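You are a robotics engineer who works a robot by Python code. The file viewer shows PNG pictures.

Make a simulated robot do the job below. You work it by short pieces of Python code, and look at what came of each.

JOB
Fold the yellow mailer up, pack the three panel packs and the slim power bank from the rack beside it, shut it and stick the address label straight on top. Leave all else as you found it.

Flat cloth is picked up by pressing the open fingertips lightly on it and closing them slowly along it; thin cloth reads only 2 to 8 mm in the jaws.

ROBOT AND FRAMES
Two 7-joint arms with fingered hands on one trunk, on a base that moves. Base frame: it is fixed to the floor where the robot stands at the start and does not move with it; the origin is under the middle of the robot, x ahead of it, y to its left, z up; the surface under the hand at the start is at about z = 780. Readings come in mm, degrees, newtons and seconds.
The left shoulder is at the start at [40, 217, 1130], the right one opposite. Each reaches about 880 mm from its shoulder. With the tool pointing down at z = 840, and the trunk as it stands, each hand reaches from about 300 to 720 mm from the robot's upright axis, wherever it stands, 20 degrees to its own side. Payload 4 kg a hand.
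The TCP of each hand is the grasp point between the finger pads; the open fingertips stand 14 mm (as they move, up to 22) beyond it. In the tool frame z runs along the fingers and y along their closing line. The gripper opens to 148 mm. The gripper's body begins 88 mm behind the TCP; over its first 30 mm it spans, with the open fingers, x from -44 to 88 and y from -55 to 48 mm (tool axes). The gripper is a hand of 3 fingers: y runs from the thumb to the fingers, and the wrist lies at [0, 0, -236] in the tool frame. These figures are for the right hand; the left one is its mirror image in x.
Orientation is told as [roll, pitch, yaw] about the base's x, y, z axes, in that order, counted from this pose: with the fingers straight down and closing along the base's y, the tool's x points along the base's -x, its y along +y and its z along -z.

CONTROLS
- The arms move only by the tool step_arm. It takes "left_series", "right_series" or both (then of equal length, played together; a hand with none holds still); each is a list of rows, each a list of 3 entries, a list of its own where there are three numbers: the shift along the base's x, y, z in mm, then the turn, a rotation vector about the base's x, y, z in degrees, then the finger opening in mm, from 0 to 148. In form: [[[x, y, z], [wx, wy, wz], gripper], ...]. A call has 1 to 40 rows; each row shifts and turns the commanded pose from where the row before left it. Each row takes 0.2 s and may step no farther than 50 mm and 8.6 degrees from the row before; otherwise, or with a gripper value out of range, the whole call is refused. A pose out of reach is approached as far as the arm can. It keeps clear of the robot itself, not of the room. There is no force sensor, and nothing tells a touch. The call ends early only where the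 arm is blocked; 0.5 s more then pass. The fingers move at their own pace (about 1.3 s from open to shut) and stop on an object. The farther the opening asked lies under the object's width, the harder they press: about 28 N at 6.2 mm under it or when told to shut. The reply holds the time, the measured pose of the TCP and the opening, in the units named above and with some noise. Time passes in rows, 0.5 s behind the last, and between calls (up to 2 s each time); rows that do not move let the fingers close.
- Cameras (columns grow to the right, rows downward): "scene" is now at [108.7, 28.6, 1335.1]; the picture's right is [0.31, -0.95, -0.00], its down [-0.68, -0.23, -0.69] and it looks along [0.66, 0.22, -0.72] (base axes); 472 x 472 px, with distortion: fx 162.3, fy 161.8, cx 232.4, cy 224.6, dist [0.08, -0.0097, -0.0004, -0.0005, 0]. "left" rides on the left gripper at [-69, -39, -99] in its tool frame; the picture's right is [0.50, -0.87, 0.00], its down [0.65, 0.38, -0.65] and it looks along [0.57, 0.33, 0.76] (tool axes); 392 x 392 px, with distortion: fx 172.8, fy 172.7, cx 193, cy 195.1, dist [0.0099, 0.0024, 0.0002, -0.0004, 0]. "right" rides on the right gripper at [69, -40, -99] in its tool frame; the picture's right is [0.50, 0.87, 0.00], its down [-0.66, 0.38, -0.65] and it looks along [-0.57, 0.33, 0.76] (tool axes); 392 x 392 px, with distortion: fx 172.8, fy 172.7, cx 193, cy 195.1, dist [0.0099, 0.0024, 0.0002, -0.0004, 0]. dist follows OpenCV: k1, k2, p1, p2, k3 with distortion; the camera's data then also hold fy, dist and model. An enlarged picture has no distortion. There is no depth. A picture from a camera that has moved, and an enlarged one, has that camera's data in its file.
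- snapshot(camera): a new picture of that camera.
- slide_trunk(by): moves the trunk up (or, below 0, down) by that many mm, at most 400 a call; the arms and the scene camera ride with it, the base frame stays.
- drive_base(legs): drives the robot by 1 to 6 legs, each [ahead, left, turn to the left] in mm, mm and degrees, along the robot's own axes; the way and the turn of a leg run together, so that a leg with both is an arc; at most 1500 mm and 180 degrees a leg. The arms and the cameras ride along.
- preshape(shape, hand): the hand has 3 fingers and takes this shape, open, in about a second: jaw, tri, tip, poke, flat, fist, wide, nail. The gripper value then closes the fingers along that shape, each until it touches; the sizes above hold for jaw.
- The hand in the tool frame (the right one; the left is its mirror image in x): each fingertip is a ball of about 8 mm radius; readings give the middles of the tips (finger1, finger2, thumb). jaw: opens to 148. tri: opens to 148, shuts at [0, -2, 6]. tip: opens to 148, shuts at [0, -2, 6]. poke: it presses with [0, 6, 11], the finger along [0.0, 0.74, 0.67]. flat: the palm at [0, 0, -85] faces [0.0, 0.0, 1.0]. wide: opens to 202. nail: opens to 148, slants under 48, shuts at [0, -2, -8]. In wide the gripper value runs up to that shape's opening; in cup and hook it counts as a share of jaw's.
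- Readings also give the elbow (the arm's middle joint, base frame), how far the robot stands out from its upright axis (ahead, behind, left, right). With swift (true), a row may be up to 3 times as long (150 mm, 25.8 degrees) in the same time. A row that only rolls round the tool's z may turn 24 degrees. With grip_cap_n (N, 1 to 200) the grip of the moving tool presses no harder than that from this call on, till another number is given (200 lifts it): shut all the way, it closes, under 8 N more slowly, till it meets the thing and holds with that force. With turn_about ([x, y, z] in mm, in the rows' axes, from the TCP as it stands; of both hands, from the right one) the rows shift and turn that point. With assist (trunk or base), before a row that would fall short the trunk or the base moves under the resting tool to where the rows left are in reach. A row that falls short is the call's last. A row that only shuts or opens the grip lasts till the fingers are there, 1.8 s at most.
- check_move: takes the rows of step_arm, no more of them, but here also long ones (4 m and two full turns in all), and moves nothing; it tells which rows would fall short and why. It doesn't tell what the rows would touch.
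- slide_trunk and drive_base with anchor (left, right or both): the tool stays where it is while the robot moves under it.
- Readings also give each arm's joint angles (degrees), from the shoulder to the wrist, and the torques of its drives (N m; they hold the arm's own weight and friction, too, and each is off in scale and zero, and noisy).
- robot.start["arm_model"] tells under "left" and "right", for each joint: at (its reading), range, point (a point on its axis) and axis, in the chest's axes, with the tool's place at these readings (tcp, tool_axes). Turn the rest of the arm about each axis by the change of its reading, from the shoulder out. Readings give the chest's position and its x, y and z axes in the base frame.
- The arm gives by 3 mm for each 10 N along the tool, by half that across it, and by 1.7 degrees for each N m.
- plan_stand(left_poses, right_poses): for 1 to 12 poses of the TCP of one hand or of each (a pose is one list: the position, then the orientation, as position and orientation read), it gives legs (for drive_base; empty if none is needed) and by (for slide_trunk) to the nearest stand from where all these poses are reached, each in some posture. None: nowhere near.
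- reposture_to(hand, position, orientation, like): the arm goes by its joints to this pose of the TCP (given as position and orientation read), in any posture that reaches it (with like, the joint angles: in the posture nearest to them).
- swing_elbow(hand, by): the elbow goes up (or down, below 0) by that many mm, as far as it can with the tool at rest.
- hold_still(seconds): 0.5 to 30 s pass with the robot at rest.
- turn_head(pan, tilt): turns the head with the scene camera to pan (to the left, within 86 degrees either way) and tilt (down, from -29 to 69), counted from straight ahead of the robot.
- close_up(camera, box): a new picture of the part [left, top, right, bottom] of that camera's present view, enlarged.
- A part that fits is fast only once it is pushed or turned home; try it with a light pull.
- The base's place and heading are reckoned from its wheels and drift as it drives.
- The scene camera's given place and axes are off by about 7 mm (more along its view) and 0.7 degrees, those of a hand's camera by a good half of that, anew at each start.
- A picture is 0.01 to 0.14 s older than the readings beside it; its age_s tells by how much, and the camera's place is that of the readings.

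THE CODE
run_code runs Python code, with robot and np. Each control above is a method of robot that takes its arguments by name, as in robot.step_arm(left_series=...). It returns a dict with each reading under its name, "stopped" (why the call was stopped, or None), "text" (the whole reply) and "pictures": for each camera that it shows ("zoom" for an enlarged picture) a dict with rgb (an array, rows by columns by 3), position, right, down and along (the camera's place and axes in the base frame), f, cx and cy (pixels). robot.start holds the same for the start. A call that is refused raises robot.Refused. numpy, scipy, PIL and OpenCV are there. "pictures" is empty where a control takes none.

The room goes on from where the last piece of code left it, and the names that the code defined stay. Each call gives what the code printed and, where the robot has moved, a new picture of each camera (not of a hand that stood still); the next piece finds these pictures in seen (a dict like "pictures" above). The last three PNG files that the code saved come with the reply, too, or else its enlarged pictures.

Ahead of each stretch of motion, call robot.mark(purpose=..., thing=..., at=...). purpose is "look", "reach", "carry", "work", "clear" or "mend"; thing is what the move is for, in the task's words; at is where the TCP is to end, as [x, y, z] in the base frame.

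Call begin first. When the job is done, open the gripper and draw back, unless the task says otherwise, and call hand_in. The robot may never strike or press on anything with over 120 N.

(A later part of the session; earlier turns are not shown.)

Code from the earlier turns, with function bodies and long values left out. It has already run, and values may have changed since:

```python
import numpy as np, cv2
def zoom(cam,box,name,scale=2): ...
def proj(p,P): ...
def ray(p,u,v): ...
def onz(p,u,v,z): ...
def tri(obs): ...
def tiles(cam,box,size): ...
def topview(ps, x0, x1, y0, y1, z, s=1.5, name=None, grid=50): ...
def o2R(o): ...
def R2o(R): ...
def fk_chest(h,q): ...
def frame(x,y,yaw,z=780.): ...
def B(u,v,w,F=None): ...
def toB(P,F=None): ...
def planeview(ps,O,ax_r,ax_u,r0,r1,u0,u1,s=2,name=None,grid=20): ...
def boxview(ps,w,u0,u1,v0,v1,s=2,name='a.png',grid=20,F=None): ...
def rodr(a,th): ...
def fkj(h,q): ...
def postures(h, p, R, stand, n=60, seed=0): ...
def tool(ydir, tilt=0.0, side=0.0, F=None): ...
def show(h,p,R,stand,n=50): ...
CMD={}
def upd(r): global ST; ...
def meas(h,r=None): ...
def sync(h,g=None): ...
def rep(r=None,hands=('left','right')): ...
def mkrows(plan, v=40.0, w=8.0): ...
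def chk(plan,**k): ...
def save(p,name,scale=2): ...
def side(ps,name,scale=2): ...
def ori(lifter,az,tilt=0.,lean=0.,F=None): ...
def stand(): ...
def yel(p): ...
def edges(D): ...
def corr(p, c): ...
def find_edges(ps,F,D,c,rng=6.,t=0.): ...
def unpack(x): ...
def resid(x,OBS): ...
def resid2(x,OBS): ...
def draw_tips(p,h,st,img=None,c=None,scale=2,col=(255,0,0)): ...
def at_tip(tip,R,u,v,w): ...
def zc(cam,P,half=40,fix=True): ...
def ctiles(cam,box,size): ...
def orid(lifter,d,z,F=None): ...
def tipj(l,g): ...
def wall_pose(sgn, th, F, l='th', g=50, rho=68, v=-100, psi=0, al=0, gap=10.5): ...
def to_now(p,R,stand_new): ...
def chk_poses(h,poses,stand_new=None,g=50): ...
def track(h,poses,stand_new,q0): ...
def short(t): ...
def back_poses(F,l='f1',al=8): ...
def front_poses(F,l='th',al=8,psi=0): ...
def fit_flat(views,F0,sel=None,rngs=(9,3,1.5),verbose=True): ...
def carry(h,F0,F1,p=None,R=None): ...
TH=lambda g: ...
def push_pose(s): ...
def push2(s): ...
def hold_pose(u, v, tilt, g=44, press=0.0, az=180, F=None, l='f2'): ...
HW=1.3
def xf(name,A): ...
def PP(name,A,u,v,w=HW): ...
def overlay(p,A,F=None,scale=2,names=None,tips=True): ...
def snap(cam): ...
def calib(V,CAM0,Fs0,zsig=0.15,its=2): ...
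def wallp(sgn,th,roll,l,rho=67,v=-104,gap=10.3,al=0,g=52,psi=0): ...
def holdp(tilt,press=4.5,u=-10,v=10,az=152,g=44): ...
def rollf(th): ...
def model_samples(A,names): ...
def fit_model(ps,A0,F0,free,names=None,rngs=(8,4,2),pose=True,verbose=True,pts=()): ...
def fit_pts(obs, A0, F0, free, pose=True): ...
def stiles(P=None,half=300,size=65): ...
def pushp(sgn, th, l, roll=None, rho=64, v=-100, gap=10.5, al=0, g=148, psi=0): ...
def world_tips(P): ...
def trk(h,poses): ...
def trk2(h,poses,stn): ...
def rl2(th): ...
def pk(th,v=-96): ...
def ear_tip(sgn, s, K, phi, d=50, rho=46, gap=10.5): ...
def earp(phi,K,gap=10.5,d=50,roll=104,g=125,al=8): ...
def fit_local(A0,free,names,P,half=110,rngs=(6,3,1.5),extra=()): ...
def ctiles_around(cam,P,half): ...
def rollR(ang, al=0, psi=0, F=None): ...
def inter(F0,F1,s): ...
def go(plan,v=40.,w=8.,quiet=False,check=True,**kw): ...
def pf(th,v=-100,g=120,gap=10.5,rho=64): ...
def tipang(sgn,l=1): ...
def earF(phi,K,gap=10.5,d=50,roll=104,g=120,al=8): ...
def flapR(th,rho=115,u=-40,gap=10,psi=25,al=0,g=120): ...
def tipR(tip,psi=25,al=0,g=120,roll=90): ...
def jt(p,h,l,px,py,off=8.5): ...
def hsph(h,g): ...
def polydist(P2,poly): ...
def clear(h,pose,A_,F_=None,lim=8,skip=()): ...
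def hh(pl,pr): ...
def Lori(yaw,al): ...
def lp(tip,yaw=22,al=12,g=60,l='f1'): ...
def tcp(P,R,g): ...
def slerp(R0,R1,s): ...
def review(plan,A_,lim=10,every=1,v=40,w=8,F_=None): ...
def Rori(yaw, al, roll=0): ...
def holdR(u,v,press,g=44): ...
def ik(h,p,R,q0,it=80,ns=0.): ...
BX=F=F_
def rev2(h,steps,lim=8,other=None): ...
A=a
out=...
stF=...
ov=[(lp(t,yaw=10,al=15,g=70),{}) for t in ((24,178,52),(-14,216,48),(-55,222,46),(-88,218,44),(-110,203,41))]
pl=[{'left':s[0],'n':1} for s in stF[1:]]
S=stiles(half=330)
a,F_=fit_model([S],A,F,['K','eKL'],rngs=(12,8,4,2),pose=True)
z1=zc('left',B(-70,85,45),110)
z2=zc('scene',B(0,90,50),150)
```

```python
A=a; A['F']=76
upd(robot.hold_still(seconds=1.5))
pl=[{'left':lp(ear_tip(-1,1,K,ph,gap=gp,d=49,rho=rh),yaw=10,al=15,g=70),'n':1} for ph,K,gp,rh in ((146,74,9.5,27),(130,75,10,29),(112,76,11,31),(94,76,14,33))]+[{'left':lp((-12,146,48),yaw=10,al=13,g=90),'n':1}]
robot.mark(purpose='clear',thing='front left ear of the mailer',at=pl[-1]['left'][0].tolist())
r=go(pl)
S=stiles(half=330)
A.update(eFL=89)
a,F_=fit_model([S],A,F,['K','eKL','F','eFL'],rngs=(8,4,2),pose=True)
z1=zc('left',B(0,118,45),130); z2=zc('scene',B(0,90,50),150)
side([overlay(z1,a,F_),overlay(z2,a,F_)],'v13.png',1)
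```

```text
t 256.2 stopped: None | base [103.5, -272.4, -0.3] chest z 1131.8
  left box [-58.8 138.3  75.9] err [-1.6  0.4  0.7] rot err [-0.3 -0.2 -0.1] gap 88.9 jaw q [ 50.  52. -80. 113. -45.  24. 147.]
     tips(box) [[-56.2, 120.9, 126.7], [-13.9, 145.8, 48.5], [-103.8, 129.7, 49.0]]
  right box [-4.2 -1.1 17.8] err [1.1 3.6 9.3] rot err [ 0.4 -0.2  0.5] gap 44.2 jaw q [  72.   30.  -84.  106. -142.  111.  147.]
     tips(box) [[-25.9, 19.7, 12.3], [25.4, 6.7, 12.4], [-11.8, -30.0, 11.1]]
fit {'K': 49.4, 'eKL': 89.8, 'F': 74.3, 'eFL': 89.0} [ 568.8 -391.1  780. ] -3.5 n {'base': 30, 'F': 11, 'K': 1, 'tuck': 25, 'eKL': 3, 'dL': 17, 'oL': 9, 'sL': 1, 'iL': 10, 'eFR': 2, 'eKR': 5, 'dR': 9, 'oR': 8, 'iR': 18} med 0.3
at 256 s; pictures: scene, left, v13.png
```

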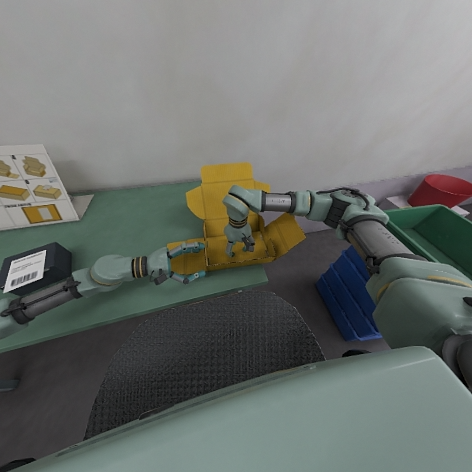

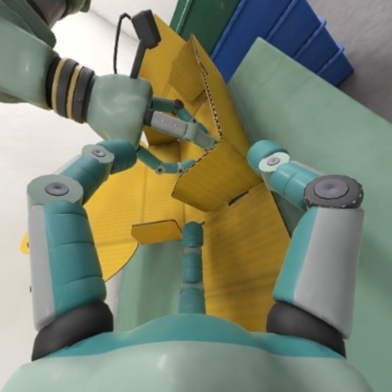

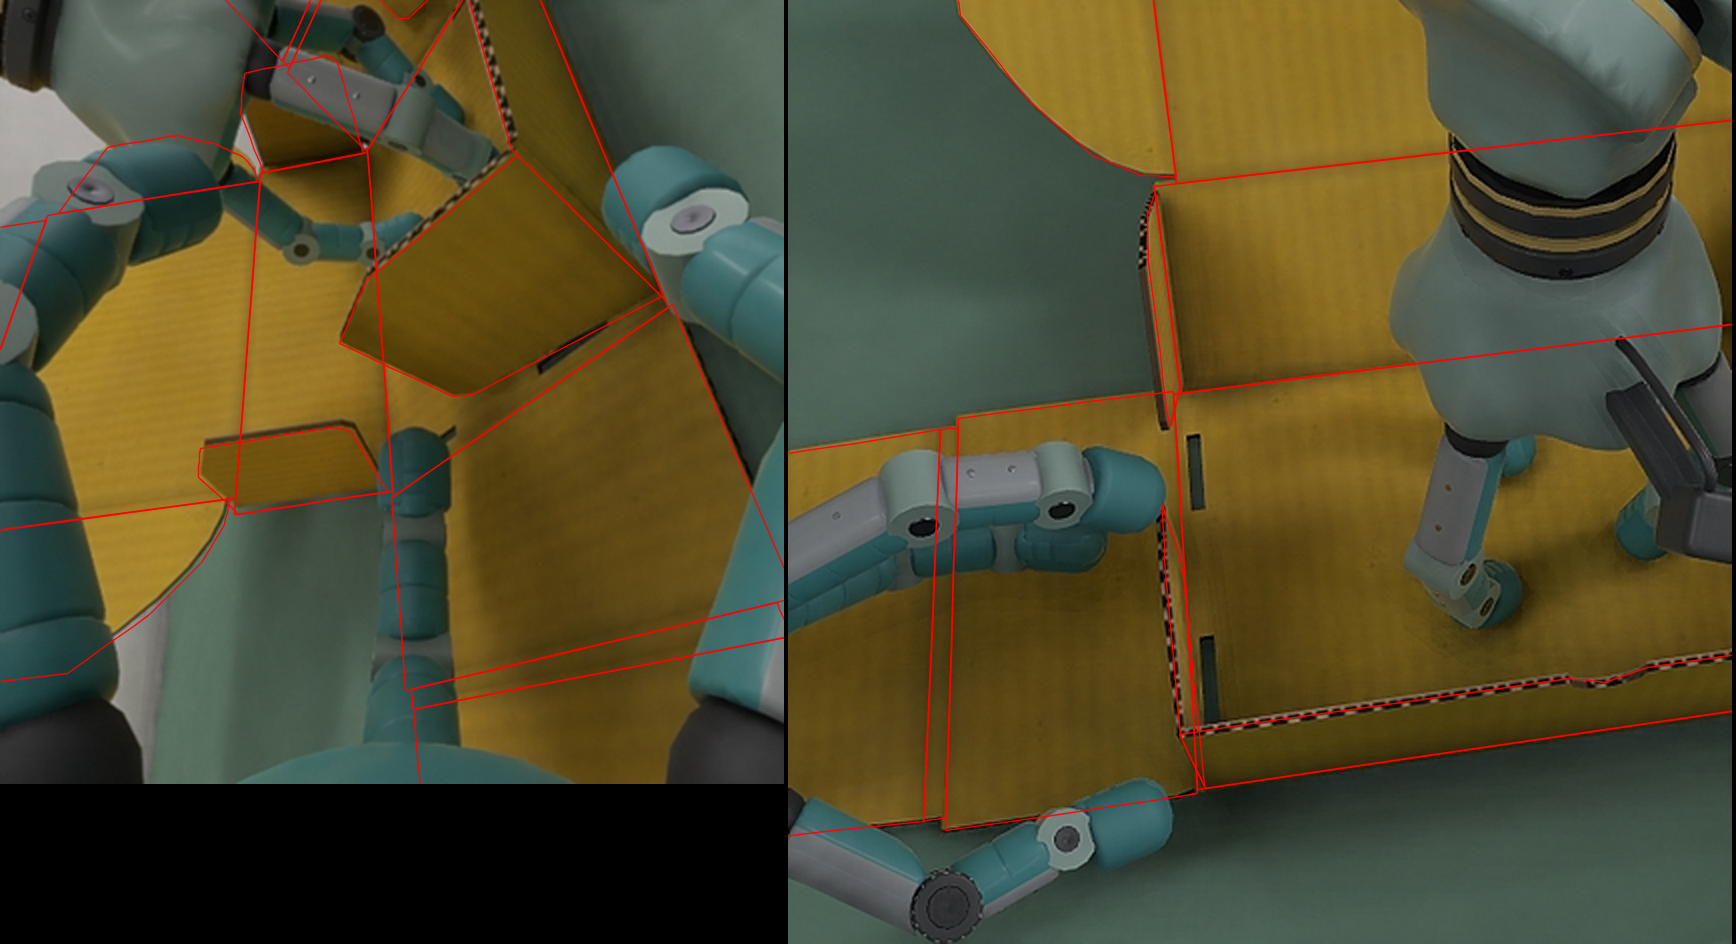

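```python
A=a; BX=F=F_
def Lori2(yaw,al,roll):
    R=Lori(yaw,al); return rodr(R[:,2],-np.radians(roll))@R
def lp2(tip,yaw,al,roll,g,l='f1'):
    R=Lori2(yaw,al,roll); return (B(*tip)-R@tipj(l,g),R,float(g))
def two(f1,th,al=4,yaw=0):
    du,dw=f1[0]-th[0],th[1]-f1[2]; D=np.hypot(du,dw); g=min(148,2*(D/np.sqrt(3)-8))
    return lp2(f1,yaw,al,np.degrees(np.arctan2(dw,du)),g)
def wallpt(K,rho,gap,v): 
    t=np.radians(K); return (76.8+rho*np.cos(t)+gap*np.sin(t),v,HW+rho*np.sin(t)-gap*np.cos(t))
def tipsB(P): return [np.round(toB(P[0]+P[1]@tipj(l,P[2]))).astype(int).tolist() for l in ('f1','f2','th')]
def earF_top(K,d,off=8.7):
    t=np.radians(K); return (-76.8-(72.7-3+off)*np.cos(t)+d*np.sin(t),HW+(72.7-3+off)*np.sin(t)+d*np.cos(t))
print([np.round(earF_top(K,45),1) for K in (74,80,85,90,91)])
st=[(lp2((35,152,46),8,10,8,120),{}),(lp2((85,150,42),5,7,16,148),{}),(lp2((124,138,36),2,5,23,148),{}),(two(wallpt(49.4,57,15,118),(-6,97)),{}),(two(wallpt(49.4,57,13,106),(-8,97)),{})]
st+=[(two(wallpt(K,rho,9.3,106),th),dict(K=K)) for K,rho,th in ((55,57,(-14,98)),(63,58,(-22,98)),(71,59,(-31,98)),(79,60,(-41,97)),(86,61,(-50,95)),(90.5,61,(-55,92)))]
st+=[(two(wallpt(90.5,61,9.3,106),np.array(earF_top(K,45))-[0,pr]),dict(K=90.5,F=K)) for K,pr in ((75,0.5),(80,1),(85,1.5),(90,2))]
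for s in st: print(tipsB(s[0]),round(s[0][2]))
rev2('left',st)
```

```text
[array([-55.2,  89.1]), array([-46.1,  86.3]), array([-38.8,  83.3]), array([-31.8,  79.7]), array([-30.4,  78.9])]
[[35, 152, 46], [-6, 127, 154], [-80, 133, 62]] 120
[[85, 150, 42], [52, 130, 179], [-51, 133, 81]] 148
[[124, 138, 36], [107, 125, 176], [-6, 129, 91]] 148
[[125, 118, 35], [114, 108, 176], [-3, 114, 95]] 148
[[124, 106, 36], [111, 96, 177], [-5, 102, 96]] 148
[[117, 106, 43], [100, 96, 183], [-14, 102, 98]] 148
[[111, 106, 49], [87, 96, 188], [-22, 103, 98]] 148
[[105, 106, 54], [75, 96, 193], [-30, 103, 98]] 148
[[97, 106, 58], [62, 96, 196], [-39, 103, 96]] 148
[[90, 106, 62], [50, 97, 197], [-48, 104, 94]] 148
[[86, 106, 62], [41, 97, 197], [-53, 104, 92]] 148
[[86, 106, 62], [38, 97, 195], [-54, 104, 88]] 147
[[86, 106, 62], [40, 97, 188], [-46, 104, 85]] 138
[[86, 106, 62], [40, 98, 180], [-39, 105, 82]] 129
[[86, 106, 62], [40, 98, 171], [-32, 105, 78]] 121
   [-18, 143, 88]  [54, 48, -80, 101, -35, 36, 142] hh 87 {} th.tip/eFL:5
   [28, 144, 101]  [59, 42, -83, 87, -29, 49, 140] hh 85 {} th.tip/eFL:5
   [75, 137, 102]  [64, 34, -86, 69, -27, 63, 138] hh 88 {} 
   [79, 119, 103]  [65, 30, -88, 65, -26, 66, 138] hh 73 {} f1.tip/K:6 f1.tip/eKL:6 f1.d/eKL:7 f1.d/K:7
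   [76, 107, 103]  [65, 30, -89, 66, -24, 64, 137] hh 62 {} f1.d/eKL:3 f1.d/K:3 f1.tip/K:4
   [68, 107, 108]  [66, 31, -90, 70, -22, 61, 136] hh 60 {'K': 55} f1.d/eKL:-1 f1.d/K:-1 f1.tip/K:-0 f1.tip/eKL:6 f1.m/eKL:6 f1.m/K:6
   [59, 108, 112]  [66, 33, -91, 74, -21, 59, 134] hh 60 {'K': 63} f1.d/K:-1 f1.d/eKL:-1 f1.tip/K:0 f1.tip/eKL:6 f1.m/K:7 f1.m/eKL:7
   [50, 108, 115]  [67, 34, -92, 77, -20, 57, 132] hh 60 {'K': 71} f1.d/eKL:-0 f1.d/K:-0 f1.tip/K:0 f1.tip/eKL:6 f1.m/eKL:7 f1.m/K:7
   [40, 108, 117]  [67, 36, -92, 80, -19, 55, 130] hh 60 {'K': 79} f1.d/K:-0 f1.d/eKL:-0 f1.tip/K:0 f1.tip/eKL:6 f1.m/eKL:7 f1.m/K:7 f1.d/lid:8
   [31, 108, 118]  [67, 37, -93, 83, -18, 53, 128] hh 61 {'K': 86} f1.d/K:-0 f1.d/eKL:-0 f1.tip/K:0 th.d/eFL:4 f1.tip/eKL:6 f1.d/lid:7 f1.m/K:7
   [25, 108, 117]  [67, 37, -93, 84, -17, 52, 126] hh 61 {'K': 90.5} f1.d/K:-0 f1.d/eKL:-0 f1.tip/K:-0 th.d/eFL:2 f1.tip/eKL:6 f1.d/lid:7 f1.m/eKL:7
   [23, 108, 116]  [67, 37, -93, 85, -17, 52, 124] hh 60 {'K': 90.5, 'F': 75} th.d/eFL:-1 f1.d/K:-0 f1.d/eKL:-0 f1.tip/K:-0 th.m/eFL:6 f1.tip/eKL:6 f1.d/lid:7
   [26, 109, 112]  [67, 37, -94, 83, -16, 52, 122] hh 59 {'K': 90.5, 'F': 80} th.d/eFL:-2 f1.tip/K:-0 f1.d/K:0 f1.d/eKL:0 th.m/eFL:5 f1.tip/eKL:6 th.tip/eFL:7
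   [29, 109, 108]  [66, 36, -94, 82, -17, 53, 121] hh 58 {'K': 90.5, 'F': 85} th.d/eFL:-3 f1.tip/K:-0 f1.d/K:0 f1.d/eKL:1 th.m/eFL:4 f1.tip/eKL:6 th.tip/eFL:7
   [31, 109, 104]  [66, 36, -94, 81, -17, 54, 119] hh 58 {'K': 90.5, 'F': 90} th.d/eFL:-4 f1.tip/K:-0 f1.d/K:1 f1.d/eKL:2 th.m/eFL:3 f1.tip/eKL:6 th.tip/eFL:6
at 256 s; pictures: none, as the robot has not moved
```

```python
def two(f1,th,al=4,yaw=-1):
    du,dw=f1[0]-th[0],th[1]-f1[2]; D=np.hypot(du,dw); g=min(148,2*(D/np.sqrt(3)-8))
    return lp2(f1,yaw,al,np.degrees(np.arctan2(dw,du)),g)
p1=[lp2((35,156,46),8,10,8,125),lp2((85,153,42),5,7,16,148),lp2((122,140,36),2,5,23,148),two(wallpt(49.4,57,16,120),(-6,97)),two(wallpt(49.4,57,14,106),(-8,97))]
p2=[two(wallpt(K,rho,9.3,106),th) for K,rho,th in ((55,57,(-14,98)),(63,58,(-22,98)),(71,59,(-31,98)),(79,60,(-41,98)),(86,61,(-50,97)),(90,61,(-55,95)))]
robot.mark(purpose='reach',thing='back wall of the mailer',at=p1[-1][0].tolist())
go([{'left':p} for p in p1],quiet=True,v=35)
robot.mark(purpose='work',thing='back wall of the mailer',at=p2[-1][0].tolist())
r=go([{'left':p} for p in p2])
S=stiles(half=330)
A.update(K=89)
a,F_=fit_model([S],A,F,['K','F','lid'],rngs=(8,4,2),pose=True)
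z1=zc('left',B(0,118,65),130); z2=zc('scene',B(0,90,60),150)
side([overlay(z1,a,F_),overlay(z2,a,F_)],'v14.png',1)
```

```text
t 260.8 stopped: None | base [103.5, -272.4, -0.3] chest z 1131.2
  left box [ 24.8 109.  119. ] err [-1.4 -0.1  0.4] rot err [-0.3  0.1  0.4] gap 147.7 jaw q [ 57.  37. -76.  86. -37.  54. 141.]
     tips(box) [[43.6, 97.2, 198.2], [84.8, 105.9, 62.9], [-53.1, 105.1, 95.1]]
  right box [-4.3 -1.2 17.9] err [1.3 3.5 9.4] rot err [ 0.5 -0.2  0.4] gap 45.4 jaw q [  72.   30.  -84.  106. -142.  111.  147.]
     tips(box) [[-26.8, 20.4, 12.2], [25.5, 6.4, 11.5], [-11.9, -30.1, 11.1]]
fit {'K': 90.2, 'F': 74.5, 'lid': 0.3} [ 568.5 -391.   780. ] -3.5 n {'base': 22, 'F': 12, 'K': 7, 'tuck': 29, 'eKL': 1, 'dL': 15, 'oL': 13, 'iL': 18, 'eFR': 2, 'eKR': 6, 'dR': 7, 'oR': 10, 'iR': 18} med 0.26
at 261 s; pictures: scene, left, v14.png
```

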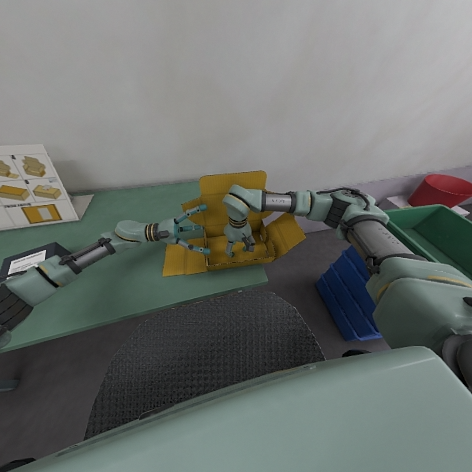

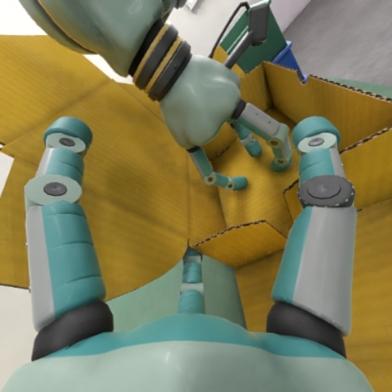

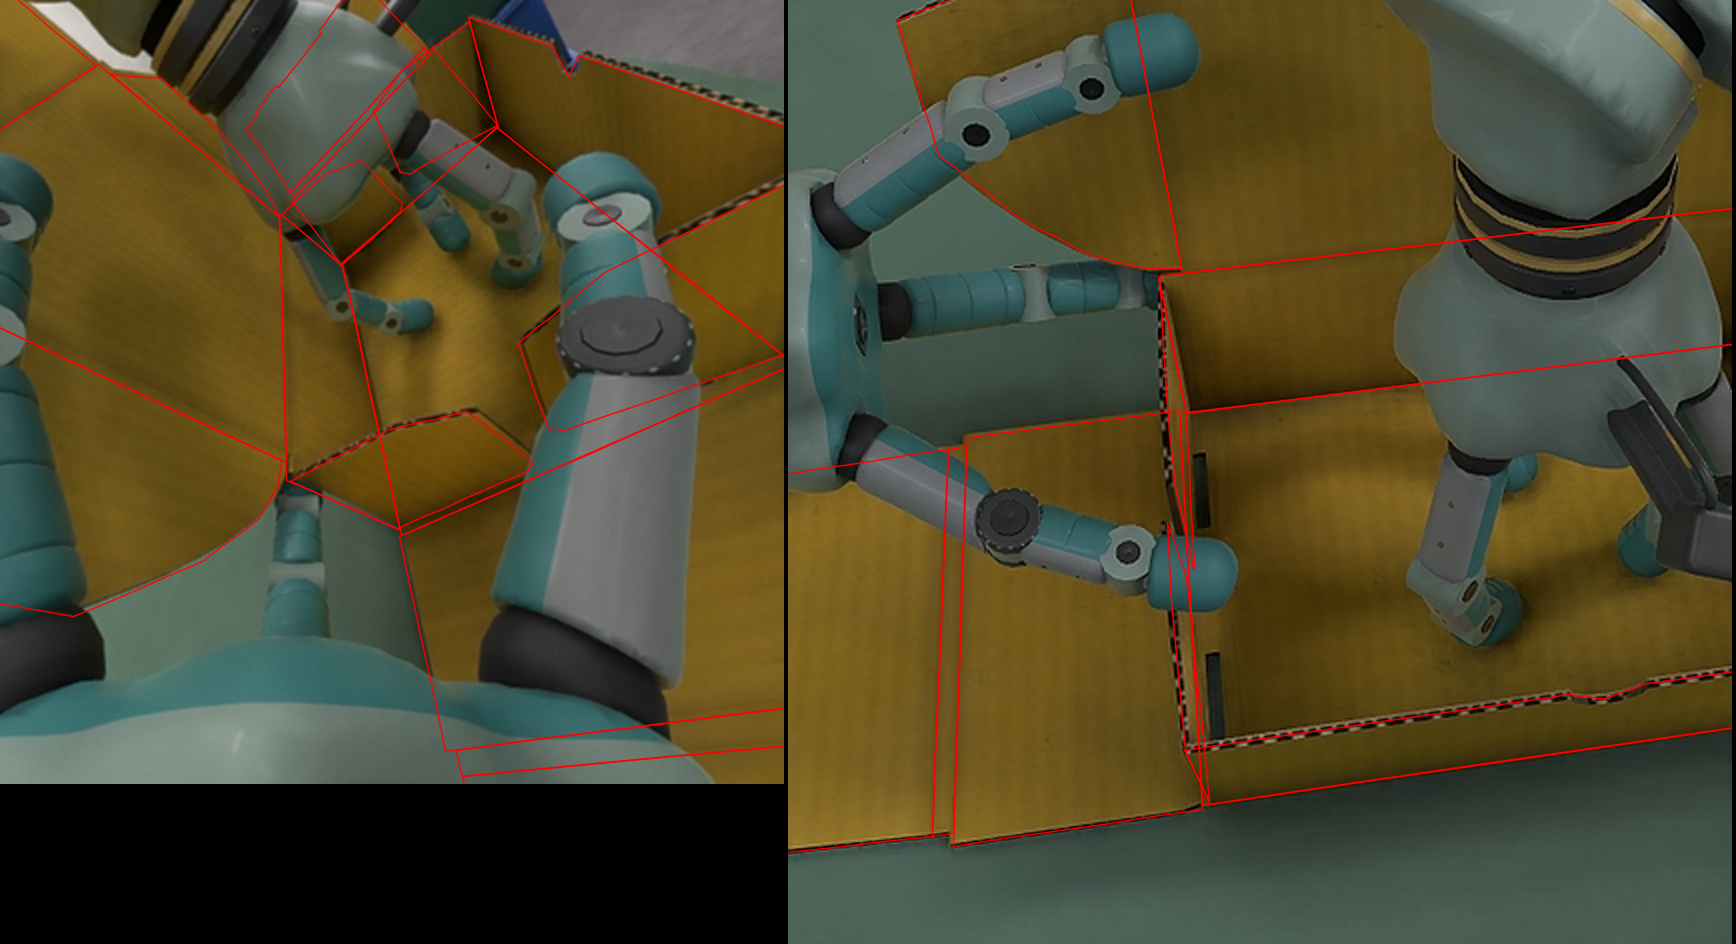

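```python
A=a
f1p=wallpt(90,61,9.8,106)
p3=[two(f1p,(-54.5,89))]+[two(f1p,np.array(earF_top(K,44))-[0,pr]) for K,pr in ((77,1),(79.5,1.5),(82,2),(84.5,2.5),(87,3),(89.5,3.5))]
print([(tipsB(p)[2],round(p[2],1)) for p in p3])
robot.mark(purpose='work',thing='front wall of the mailer (by its left ear)',at=p3[-1][0].tolist())
r=go([{'left':p} for p in p3])
S=stiles(half=330)
A.update(F=88)
a,F_=fit_model([S],A,F,['K','F'],rngs=(8,4,2),pose=True)
z1=zc('left',B(0,118,65),130); z2=zc('scene',B(0,90,60),150)
side([overlay(z1,a,F_),overlay(z2,a,F_)],'v15.png',1)
```

```text
[([-53, 107, 89], 148.0), ([-52, 107, 87], 146.0), ([-48, 107, 85], 141.4), ([-44, 107, 83], 136.9), ([-41, 107, 81], 132.4), ([-37, 107, 79], 128.0), ([-33, 107, 77], 123.6)]
t 262.8 stopped: None | base [103.4, -272.4, -0.3] chest z 1131.5
  left box [ 29.7 112.  107. ] err [-1.   2.   2.6] rot err [-0.1  0.1  0.5] gap 122.8 jaw q [ 56.  36. -75.  83. -39.  57. 133.]
     tips(box) [[38.4, 101.8, 175.8], [87.6, 109.0, 63.6], [-31.8, 108.0, 80.5]]
  right box [-7.4 -0.5 17.8] err [-1.9  4.2  9.3] rot err [0.7 0.6 0.9] gap 45.8 jaw q [  72.   30.  -84.  106. -141.  111.  146.]
     tips(box) [[-31.6, 21.9, 12.9], [20.6, 8.0, 12.1], [-14.9, -29.4, 11.0]]
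fit {'K': 77.4, 'F': 97.6} [ 562.6 -387.   780. ] 1.1 n {'base': 24, 'F': 1, 'K': 7, 'lid': 1, 'tuck': 6, 'eFL': 1, 'eKL': 1, 'dL': 10, 'oL': 9, 'iL': 12, 'eFR': 1, 'eKR': 4, 'dR': 1, 'oR': 9, 'iR': 16} med 0.42
at 263 s; pictures: scene, right, left, v15.png
```

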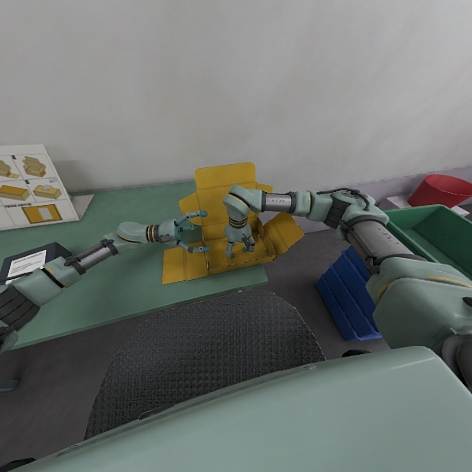

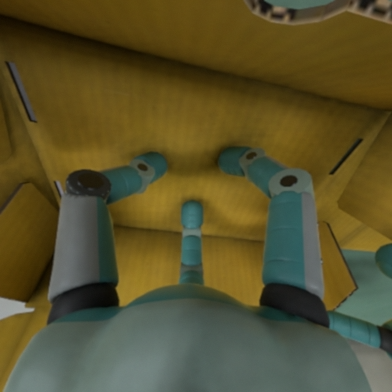

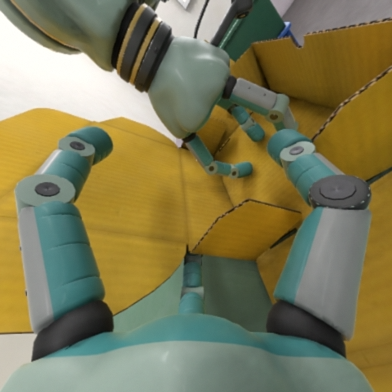

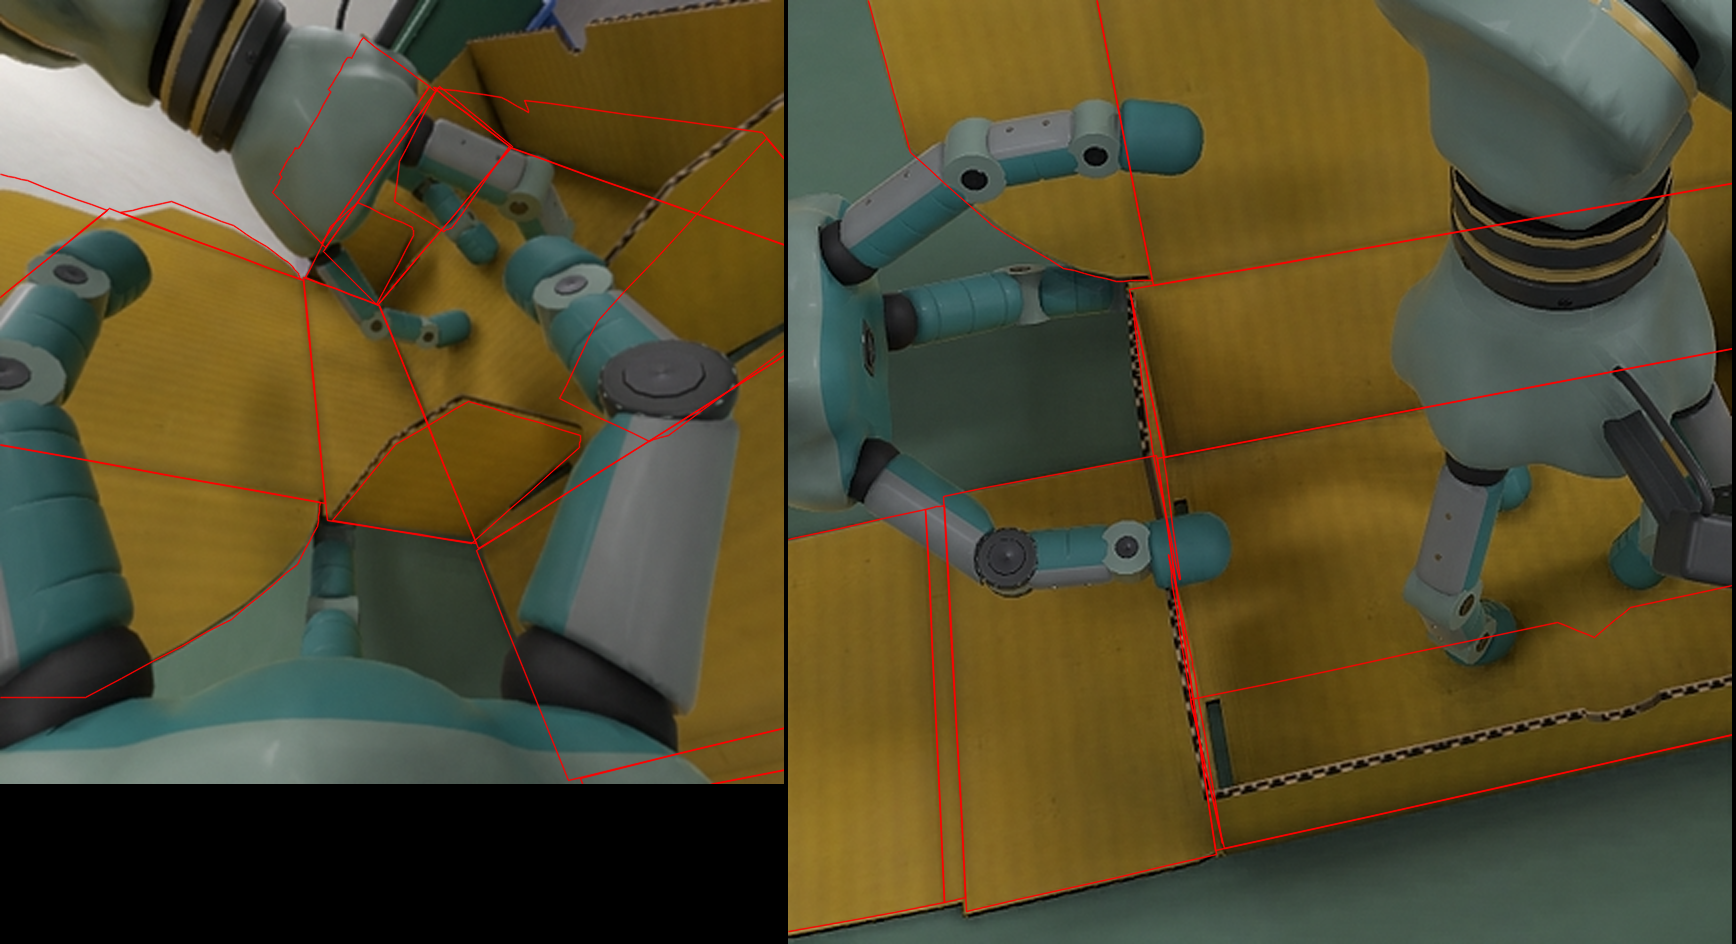

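```python
a['F']=76
Lt=ctiles('left',[100,30,392,392],65)
a,F_=fit_model([S],a,F_,['K','F','oR','lid'],rngs=(6,4,2),pose=True)
a2,F2=fit_model([S,Lt],a,F_,['K','F','eKL','eFL'],rngs=(4,2),pose=False)
A=a2; BX=F=F_
rep()
z1=zc('left',B(-30,118,65),110); z2=zc('scene',B(-30,110,60),70)
side([overlay(z1,A,F_),overlay(z2,A,F_)],'v16.png',1)
```

```text
fit {'K': 73.9, 'F': 75.5, 'oR': 49.6, 'lid': 1.7} [ 561.9 -386.9  780. ] 1.3 n {'base': 21, 'F': 10, 'K': 8, 'tuck': 27, 'eFL': 2, 'eKL': 2, 'dL': 14, 'oL': 12, 'iL': 23, 'eFR': 2, 'eKR': 6, 'dR': 9, 'oR': 9, 'iR': 16} med 0.21
fit {'K': 74.0, 'F': 75.3, 'eKL': 92.2, 'eFL': 89.8} [ 561.9 -386.9  780. ] 1.3 n {'base': 41, 'F': 23, 'K': 14, 'tuck': 27, 'eFL': 8, 'eKL': 12, 'dL': 21, 'oL': 15, 'iL': 23, 'eFR': 6, 'eKR': 8, 'dR': 13, 'oR': 9, 'sR': 1, 'iR': 17} med 0.46
t 262.8 stopped: None | base [103.4, -272.4, -0.3] chest z 1131.5
  left box [ 45.9 104.8 107. ] err [-0.9  2.1  2.6] rot err [-0.1  0.1  0.5] gap 122.8 jaw q [ 56.  36. -75.  83. -39.  57. 133.]
     tips(box) [[53.7, 93.9, 175.8], [103.3, 96.9, 63.6], [-15.8, 105.9, 80.5]]
  right box [-0.6 -4.2 17.8] err [-1.5  4.4  9.3] rot err [0.7 0.6 0.9] gap 45.8 jaw q [  72.   30.  -84.  106. -141.  111.  146.]
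     tips(box) [[-22.8, 20.2, 12.9], [28.0, 1.9, 12.1], [-10.5, -32.4, 11.0]]
at 263 s; pictures: v16.png
```

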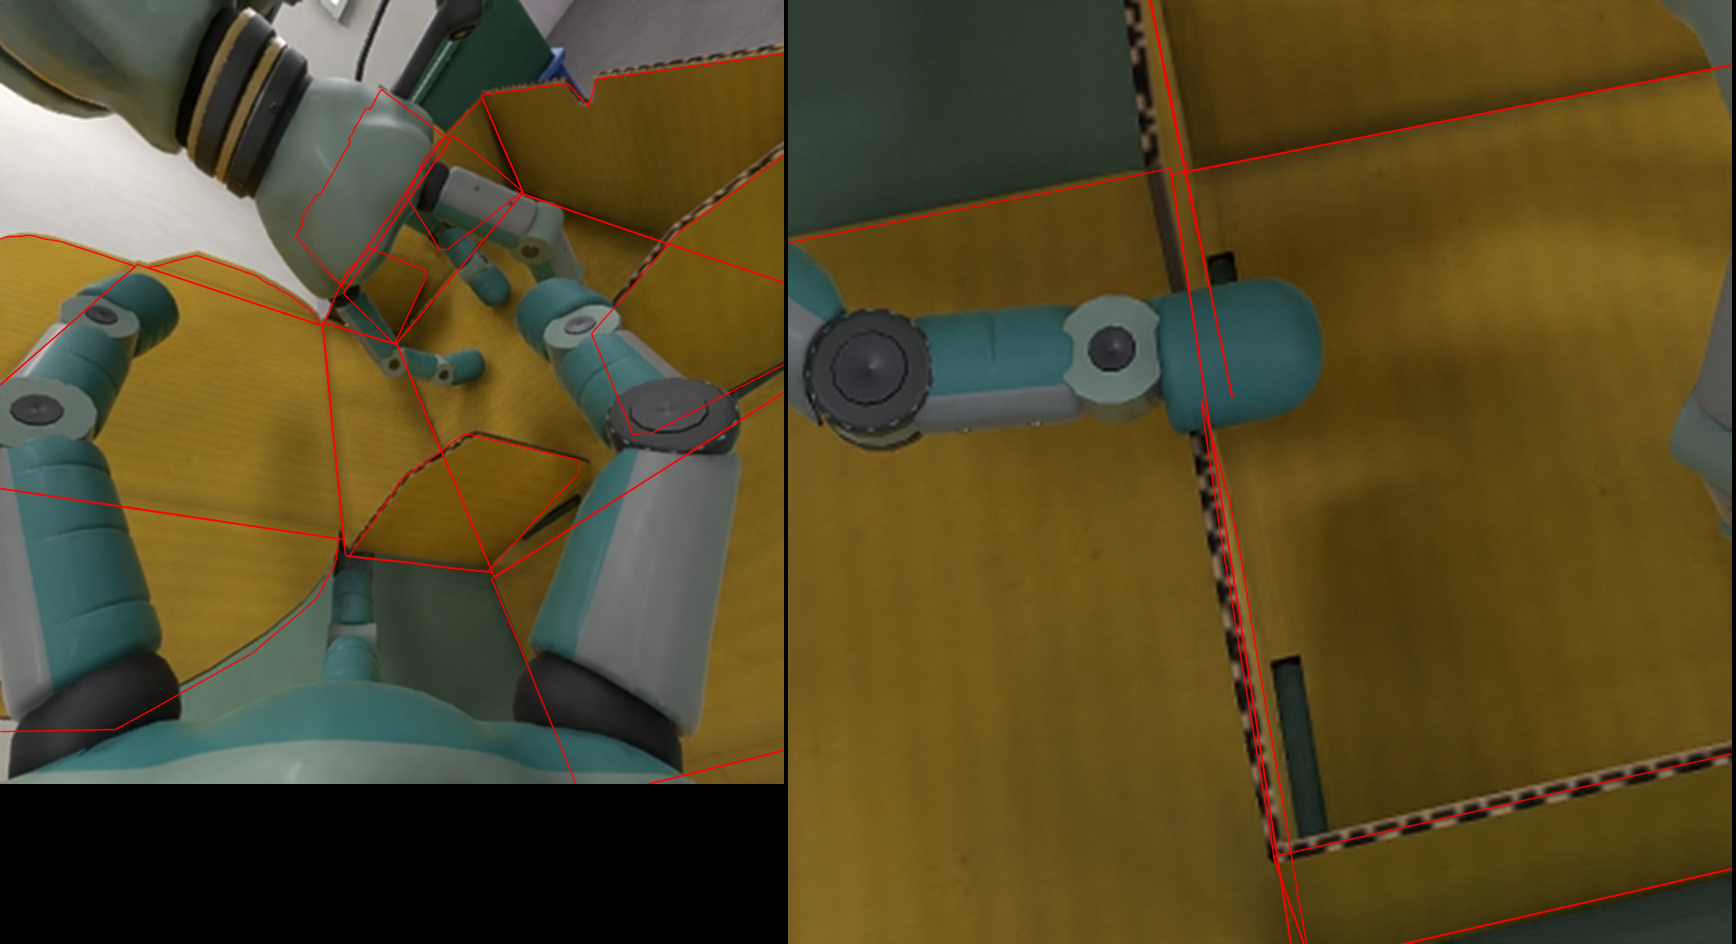

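```python
g0=CMD['left'][2]
def thp(uw,roll,g,v=107): return lp2((uw[0],v,uw[1]),-1,4,roll,g,'th')
m=[thp((-16,97),15,g0),thp((-40,100),15,148),thp((-51,95),13,148),thp((-52.3,88.5),11,148)]
m2=[thp(np.array(earF_top(K,46))-[0,pr],rl,148) for K,pr,rl in ((77,1.5,10.5),(81,2,9.5),(85,2.5,8.5),(88,2.5,8))]
for p in m+m2: print(tipsB(p))
robot.mark(purpose='mend',thing='front wall of the mailer (by its left ear)',at=m2[-1][0].tolist())
r=go([{'left':p,'n':2} for p in m[:3]]+[{'left':p} for p in m[3:]+m2])
S=stiles(half=330)
A.update(F=87,K=75)
a,F_=fit_model([S],A,F,['K','F'],rngs=(8,4,2),pose=True)
z1=zc('left',B(0,118,65),130); z2=zc('scene',B(0,90,60),150)
side([overlay(z1,a,F_),overlay(z2,a,F_)],'v17.png',1)
```

```text
[[101, 107, 66], [69, 100, 182], [-16, 107, 97]]
[[97, 107, 63], [60, 98, 200], [-40, 107, 100]]
[[87, 107, 63], [46, 98, 199], [-51, 107, 95]]
[[87, 106, 61], [41, 98, 195], [-52, 107, 88]]
[[90, 106, 61], [42, 98, 194], [-50, 107, 87]]
[[96, 106, 61], [47, 98, 193], [-44, 107, 84]]
[[103, 106, 60], [50, 98, 192], [-38, 107, 81]]
[[107, 106, 59], [54, 98, 190], [-34, 107, 79]]
t 265.8 stopped: None | base [103.4, -272.4, -0.3] chest z 1131.5
  left box [ 42.4 112.4 111.1] err [-0.1  2.9  1.3] rot err [-0.2  0.   0.2] gap 148.0 jaw q [ 54.  39. -74.  89. -36.  48. 137.]
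     tips(box) [[53.5, 100.6, 191.8], [107.4, 109.4, 59.9], [-34.6, 109.9, 80.0]]
  right box [-0.7 -4.  16.7] err [-1.6  4.6  8.2] rot err [-0.2 -0.   0.3] gap 43.4 jaw q [  73.   30.  -84.  106. -142.  112.  147.]
     tips(box) [[-19.4, 17.6, 12.0], [28.0, 1.7, 11.2], [-10.4, -32.1, 10.4]]
fit {'K': 72.4, 'F': 87.3} [ 561.9 -386.9  780. ] 1.4 n {'base': 18, 'F': 24, 'K': 6, 'lid': 1, 'tuck': 22, 'eFL': 1, 'dL': 14, 'oL': 12, 'iL': 22, 'eFR': 3, 'eKR': 9, 'dR': 9, 'oR': 9, 'iR': 17} med 0.25
at 266 s; pictures: scene, left, v17.png
```

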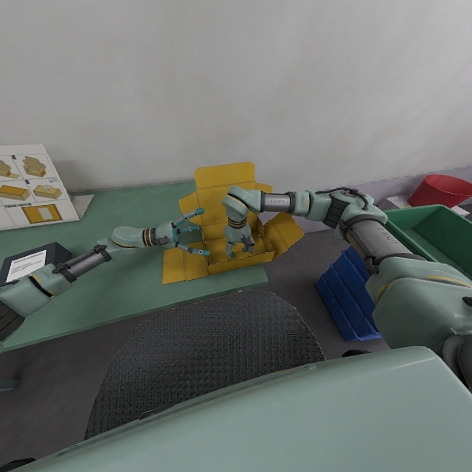

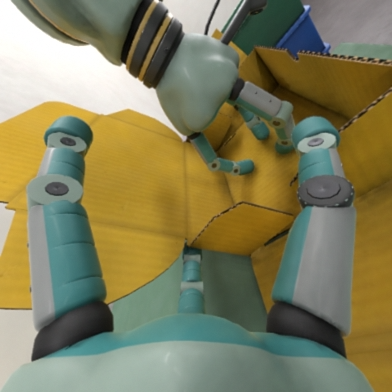

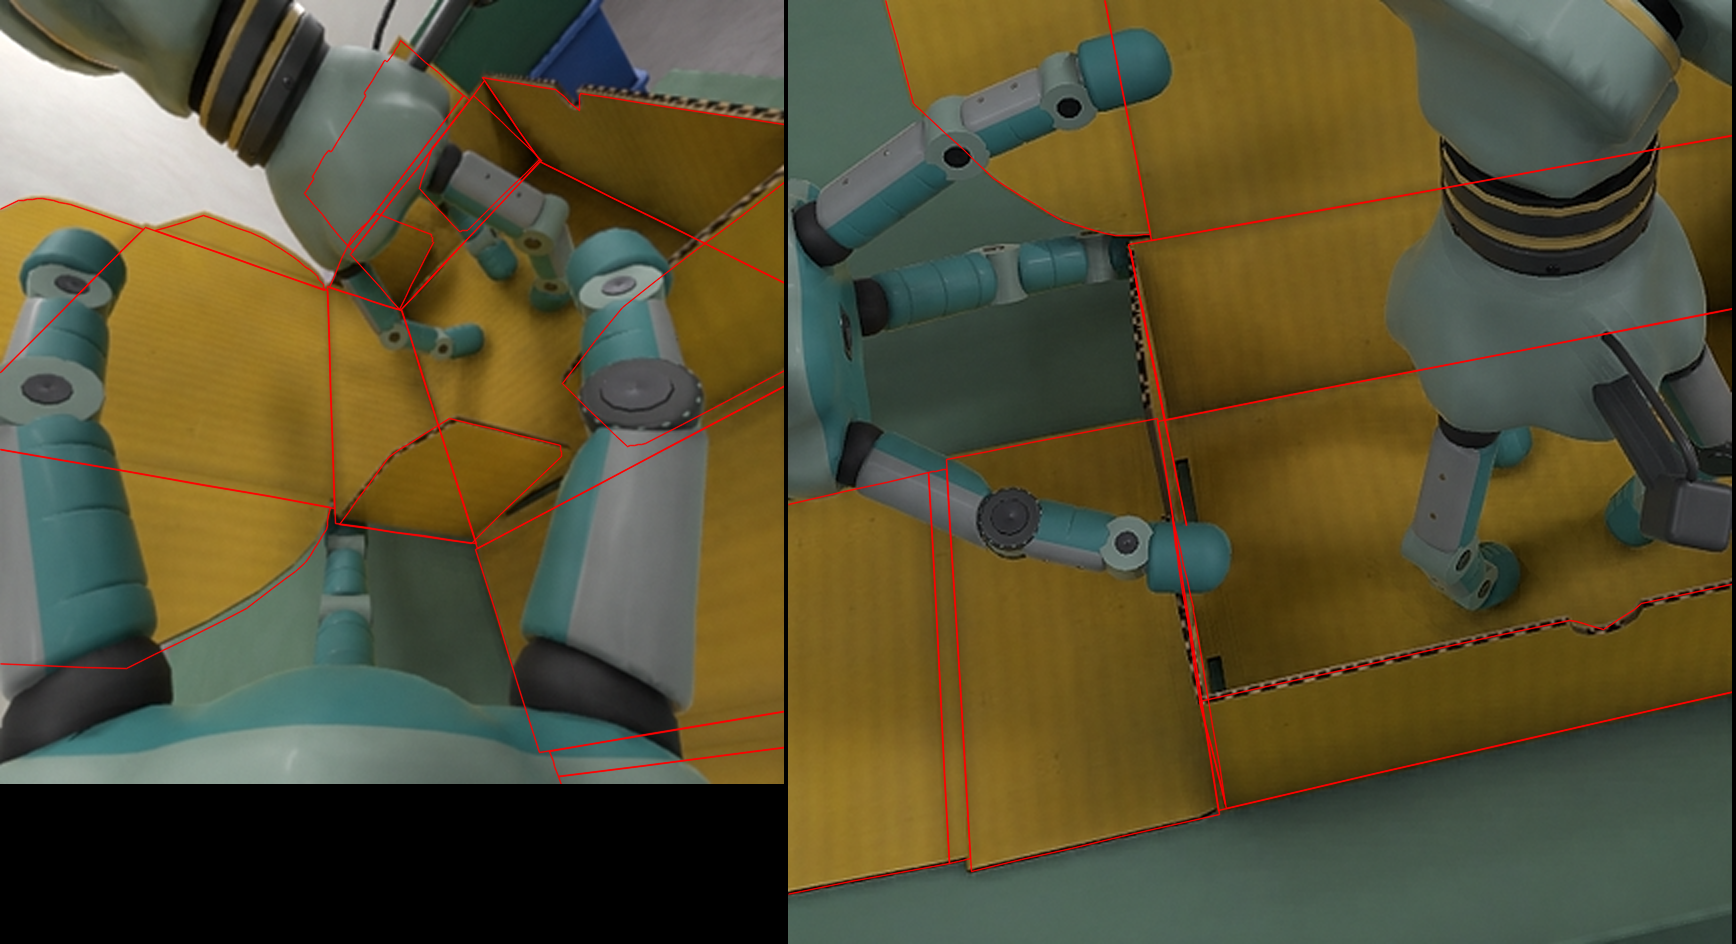

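```python
A=a; BX=F=F_
steps=[thp((-35,75.5),7.5,142,106),thp((-35.5,74.5),7.5,136,106),thp((-35.5,74),7.5,130,106),thp((-35.5,73.5),7.5,125.5,106)]
robot.mark(purpose='work',thing='front and back walls of the mailer',at=steps[-1][0].tolist())
for p in steps:
    r=go([{'left':p}],quiet=True); P,R=meas('left'); print(tipsB(p),[np.round(toB(P+R@np.array(t)),1).tolist() for t in r['left_fingertips']])
rep()
S=stiles(half=330)
A.update(F=90,K=88)
a,F_=fit_model([S],A,F,['K','F','oR'],rngs=(8,4,2),pose=True)
z1=zc('left',B(0,118,65),130); z2=zc('scene',B(0,0,60),230)
side([overlay(z1,a,F_),overlay(z2,a,F_)],'v18.png',1)
```

```text
[[101, 105, 58], [48, 97, 184], [-35, 106, 76]] [[46.2, 96.2, 175.6], [95.0, 103.2, 65.3], [-29.7, 104.9, 80.9]]
[[95, 105, 57], [44, 97, 179], [-35, 106, 74]] [[47.4, 101.1, 183.0], [97.2, 108.4, 60.4], [-30.0, 108.2, 80.8]]
[[90, 105, 58], [41, 98, 174], [-35, 106, 74]] [[41.0, 99.0, 169.5], [87.1, 106.5, 65.5], [-26.0, 105.9, 80.8]]
[[86, 105, 58], [39, 98, 170], [-35, 106, 74]] [[42.2, 100.7, 176.4], [88.5, 107.8, 62.2], [-29.2, 107.8, 81.8]]
t 269.3 stopped: None | base [103.5, -272.4, -0.3] chest z 1132.6
  left box [ 32.4 111.1 107.2] err [2.4 2.1 6.3] rot err [-0.3  0.5  0.5] gap 123.9 jaw q [ 53.  40. -74.  91. -36.  46. 138.]
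     tips(box) [[42.2, 100.7, 176.4], [88.5, 107.8, 62.2], [-29.2, 107.8, 81.8]]
  right box [ 0.5 -5.3 18.2] err [-0.4  3.4  9.7] rot err [-0.1 -0.2  0.5] gap 44.9 jaw q [  72.   30.  -84.  106. -142.  111.  147.]
     tips(box) [[-19.0, 17.6, 11.7], [31.1, 0.9, 11.9], [-9.6, -33.3, 12.3]]
fit {'K': 86.6, 'F': 95.0, 'oR': 50.0} [ 561.8 -386.7  780. ] 1.4 n {'base': 21, 'F': 3, 'K': 9, 'tuck': 29, 'eFL': 2, 'eKL': 1, 'dL': 15, 'oL': 13, 'iL': 18, 'eFR': 3, 'eKR': 6, 'dR': 10, 'oR': 9, 'iR': 18} med 0.28
at 269 s; pictures: scene, left, v18.png
```

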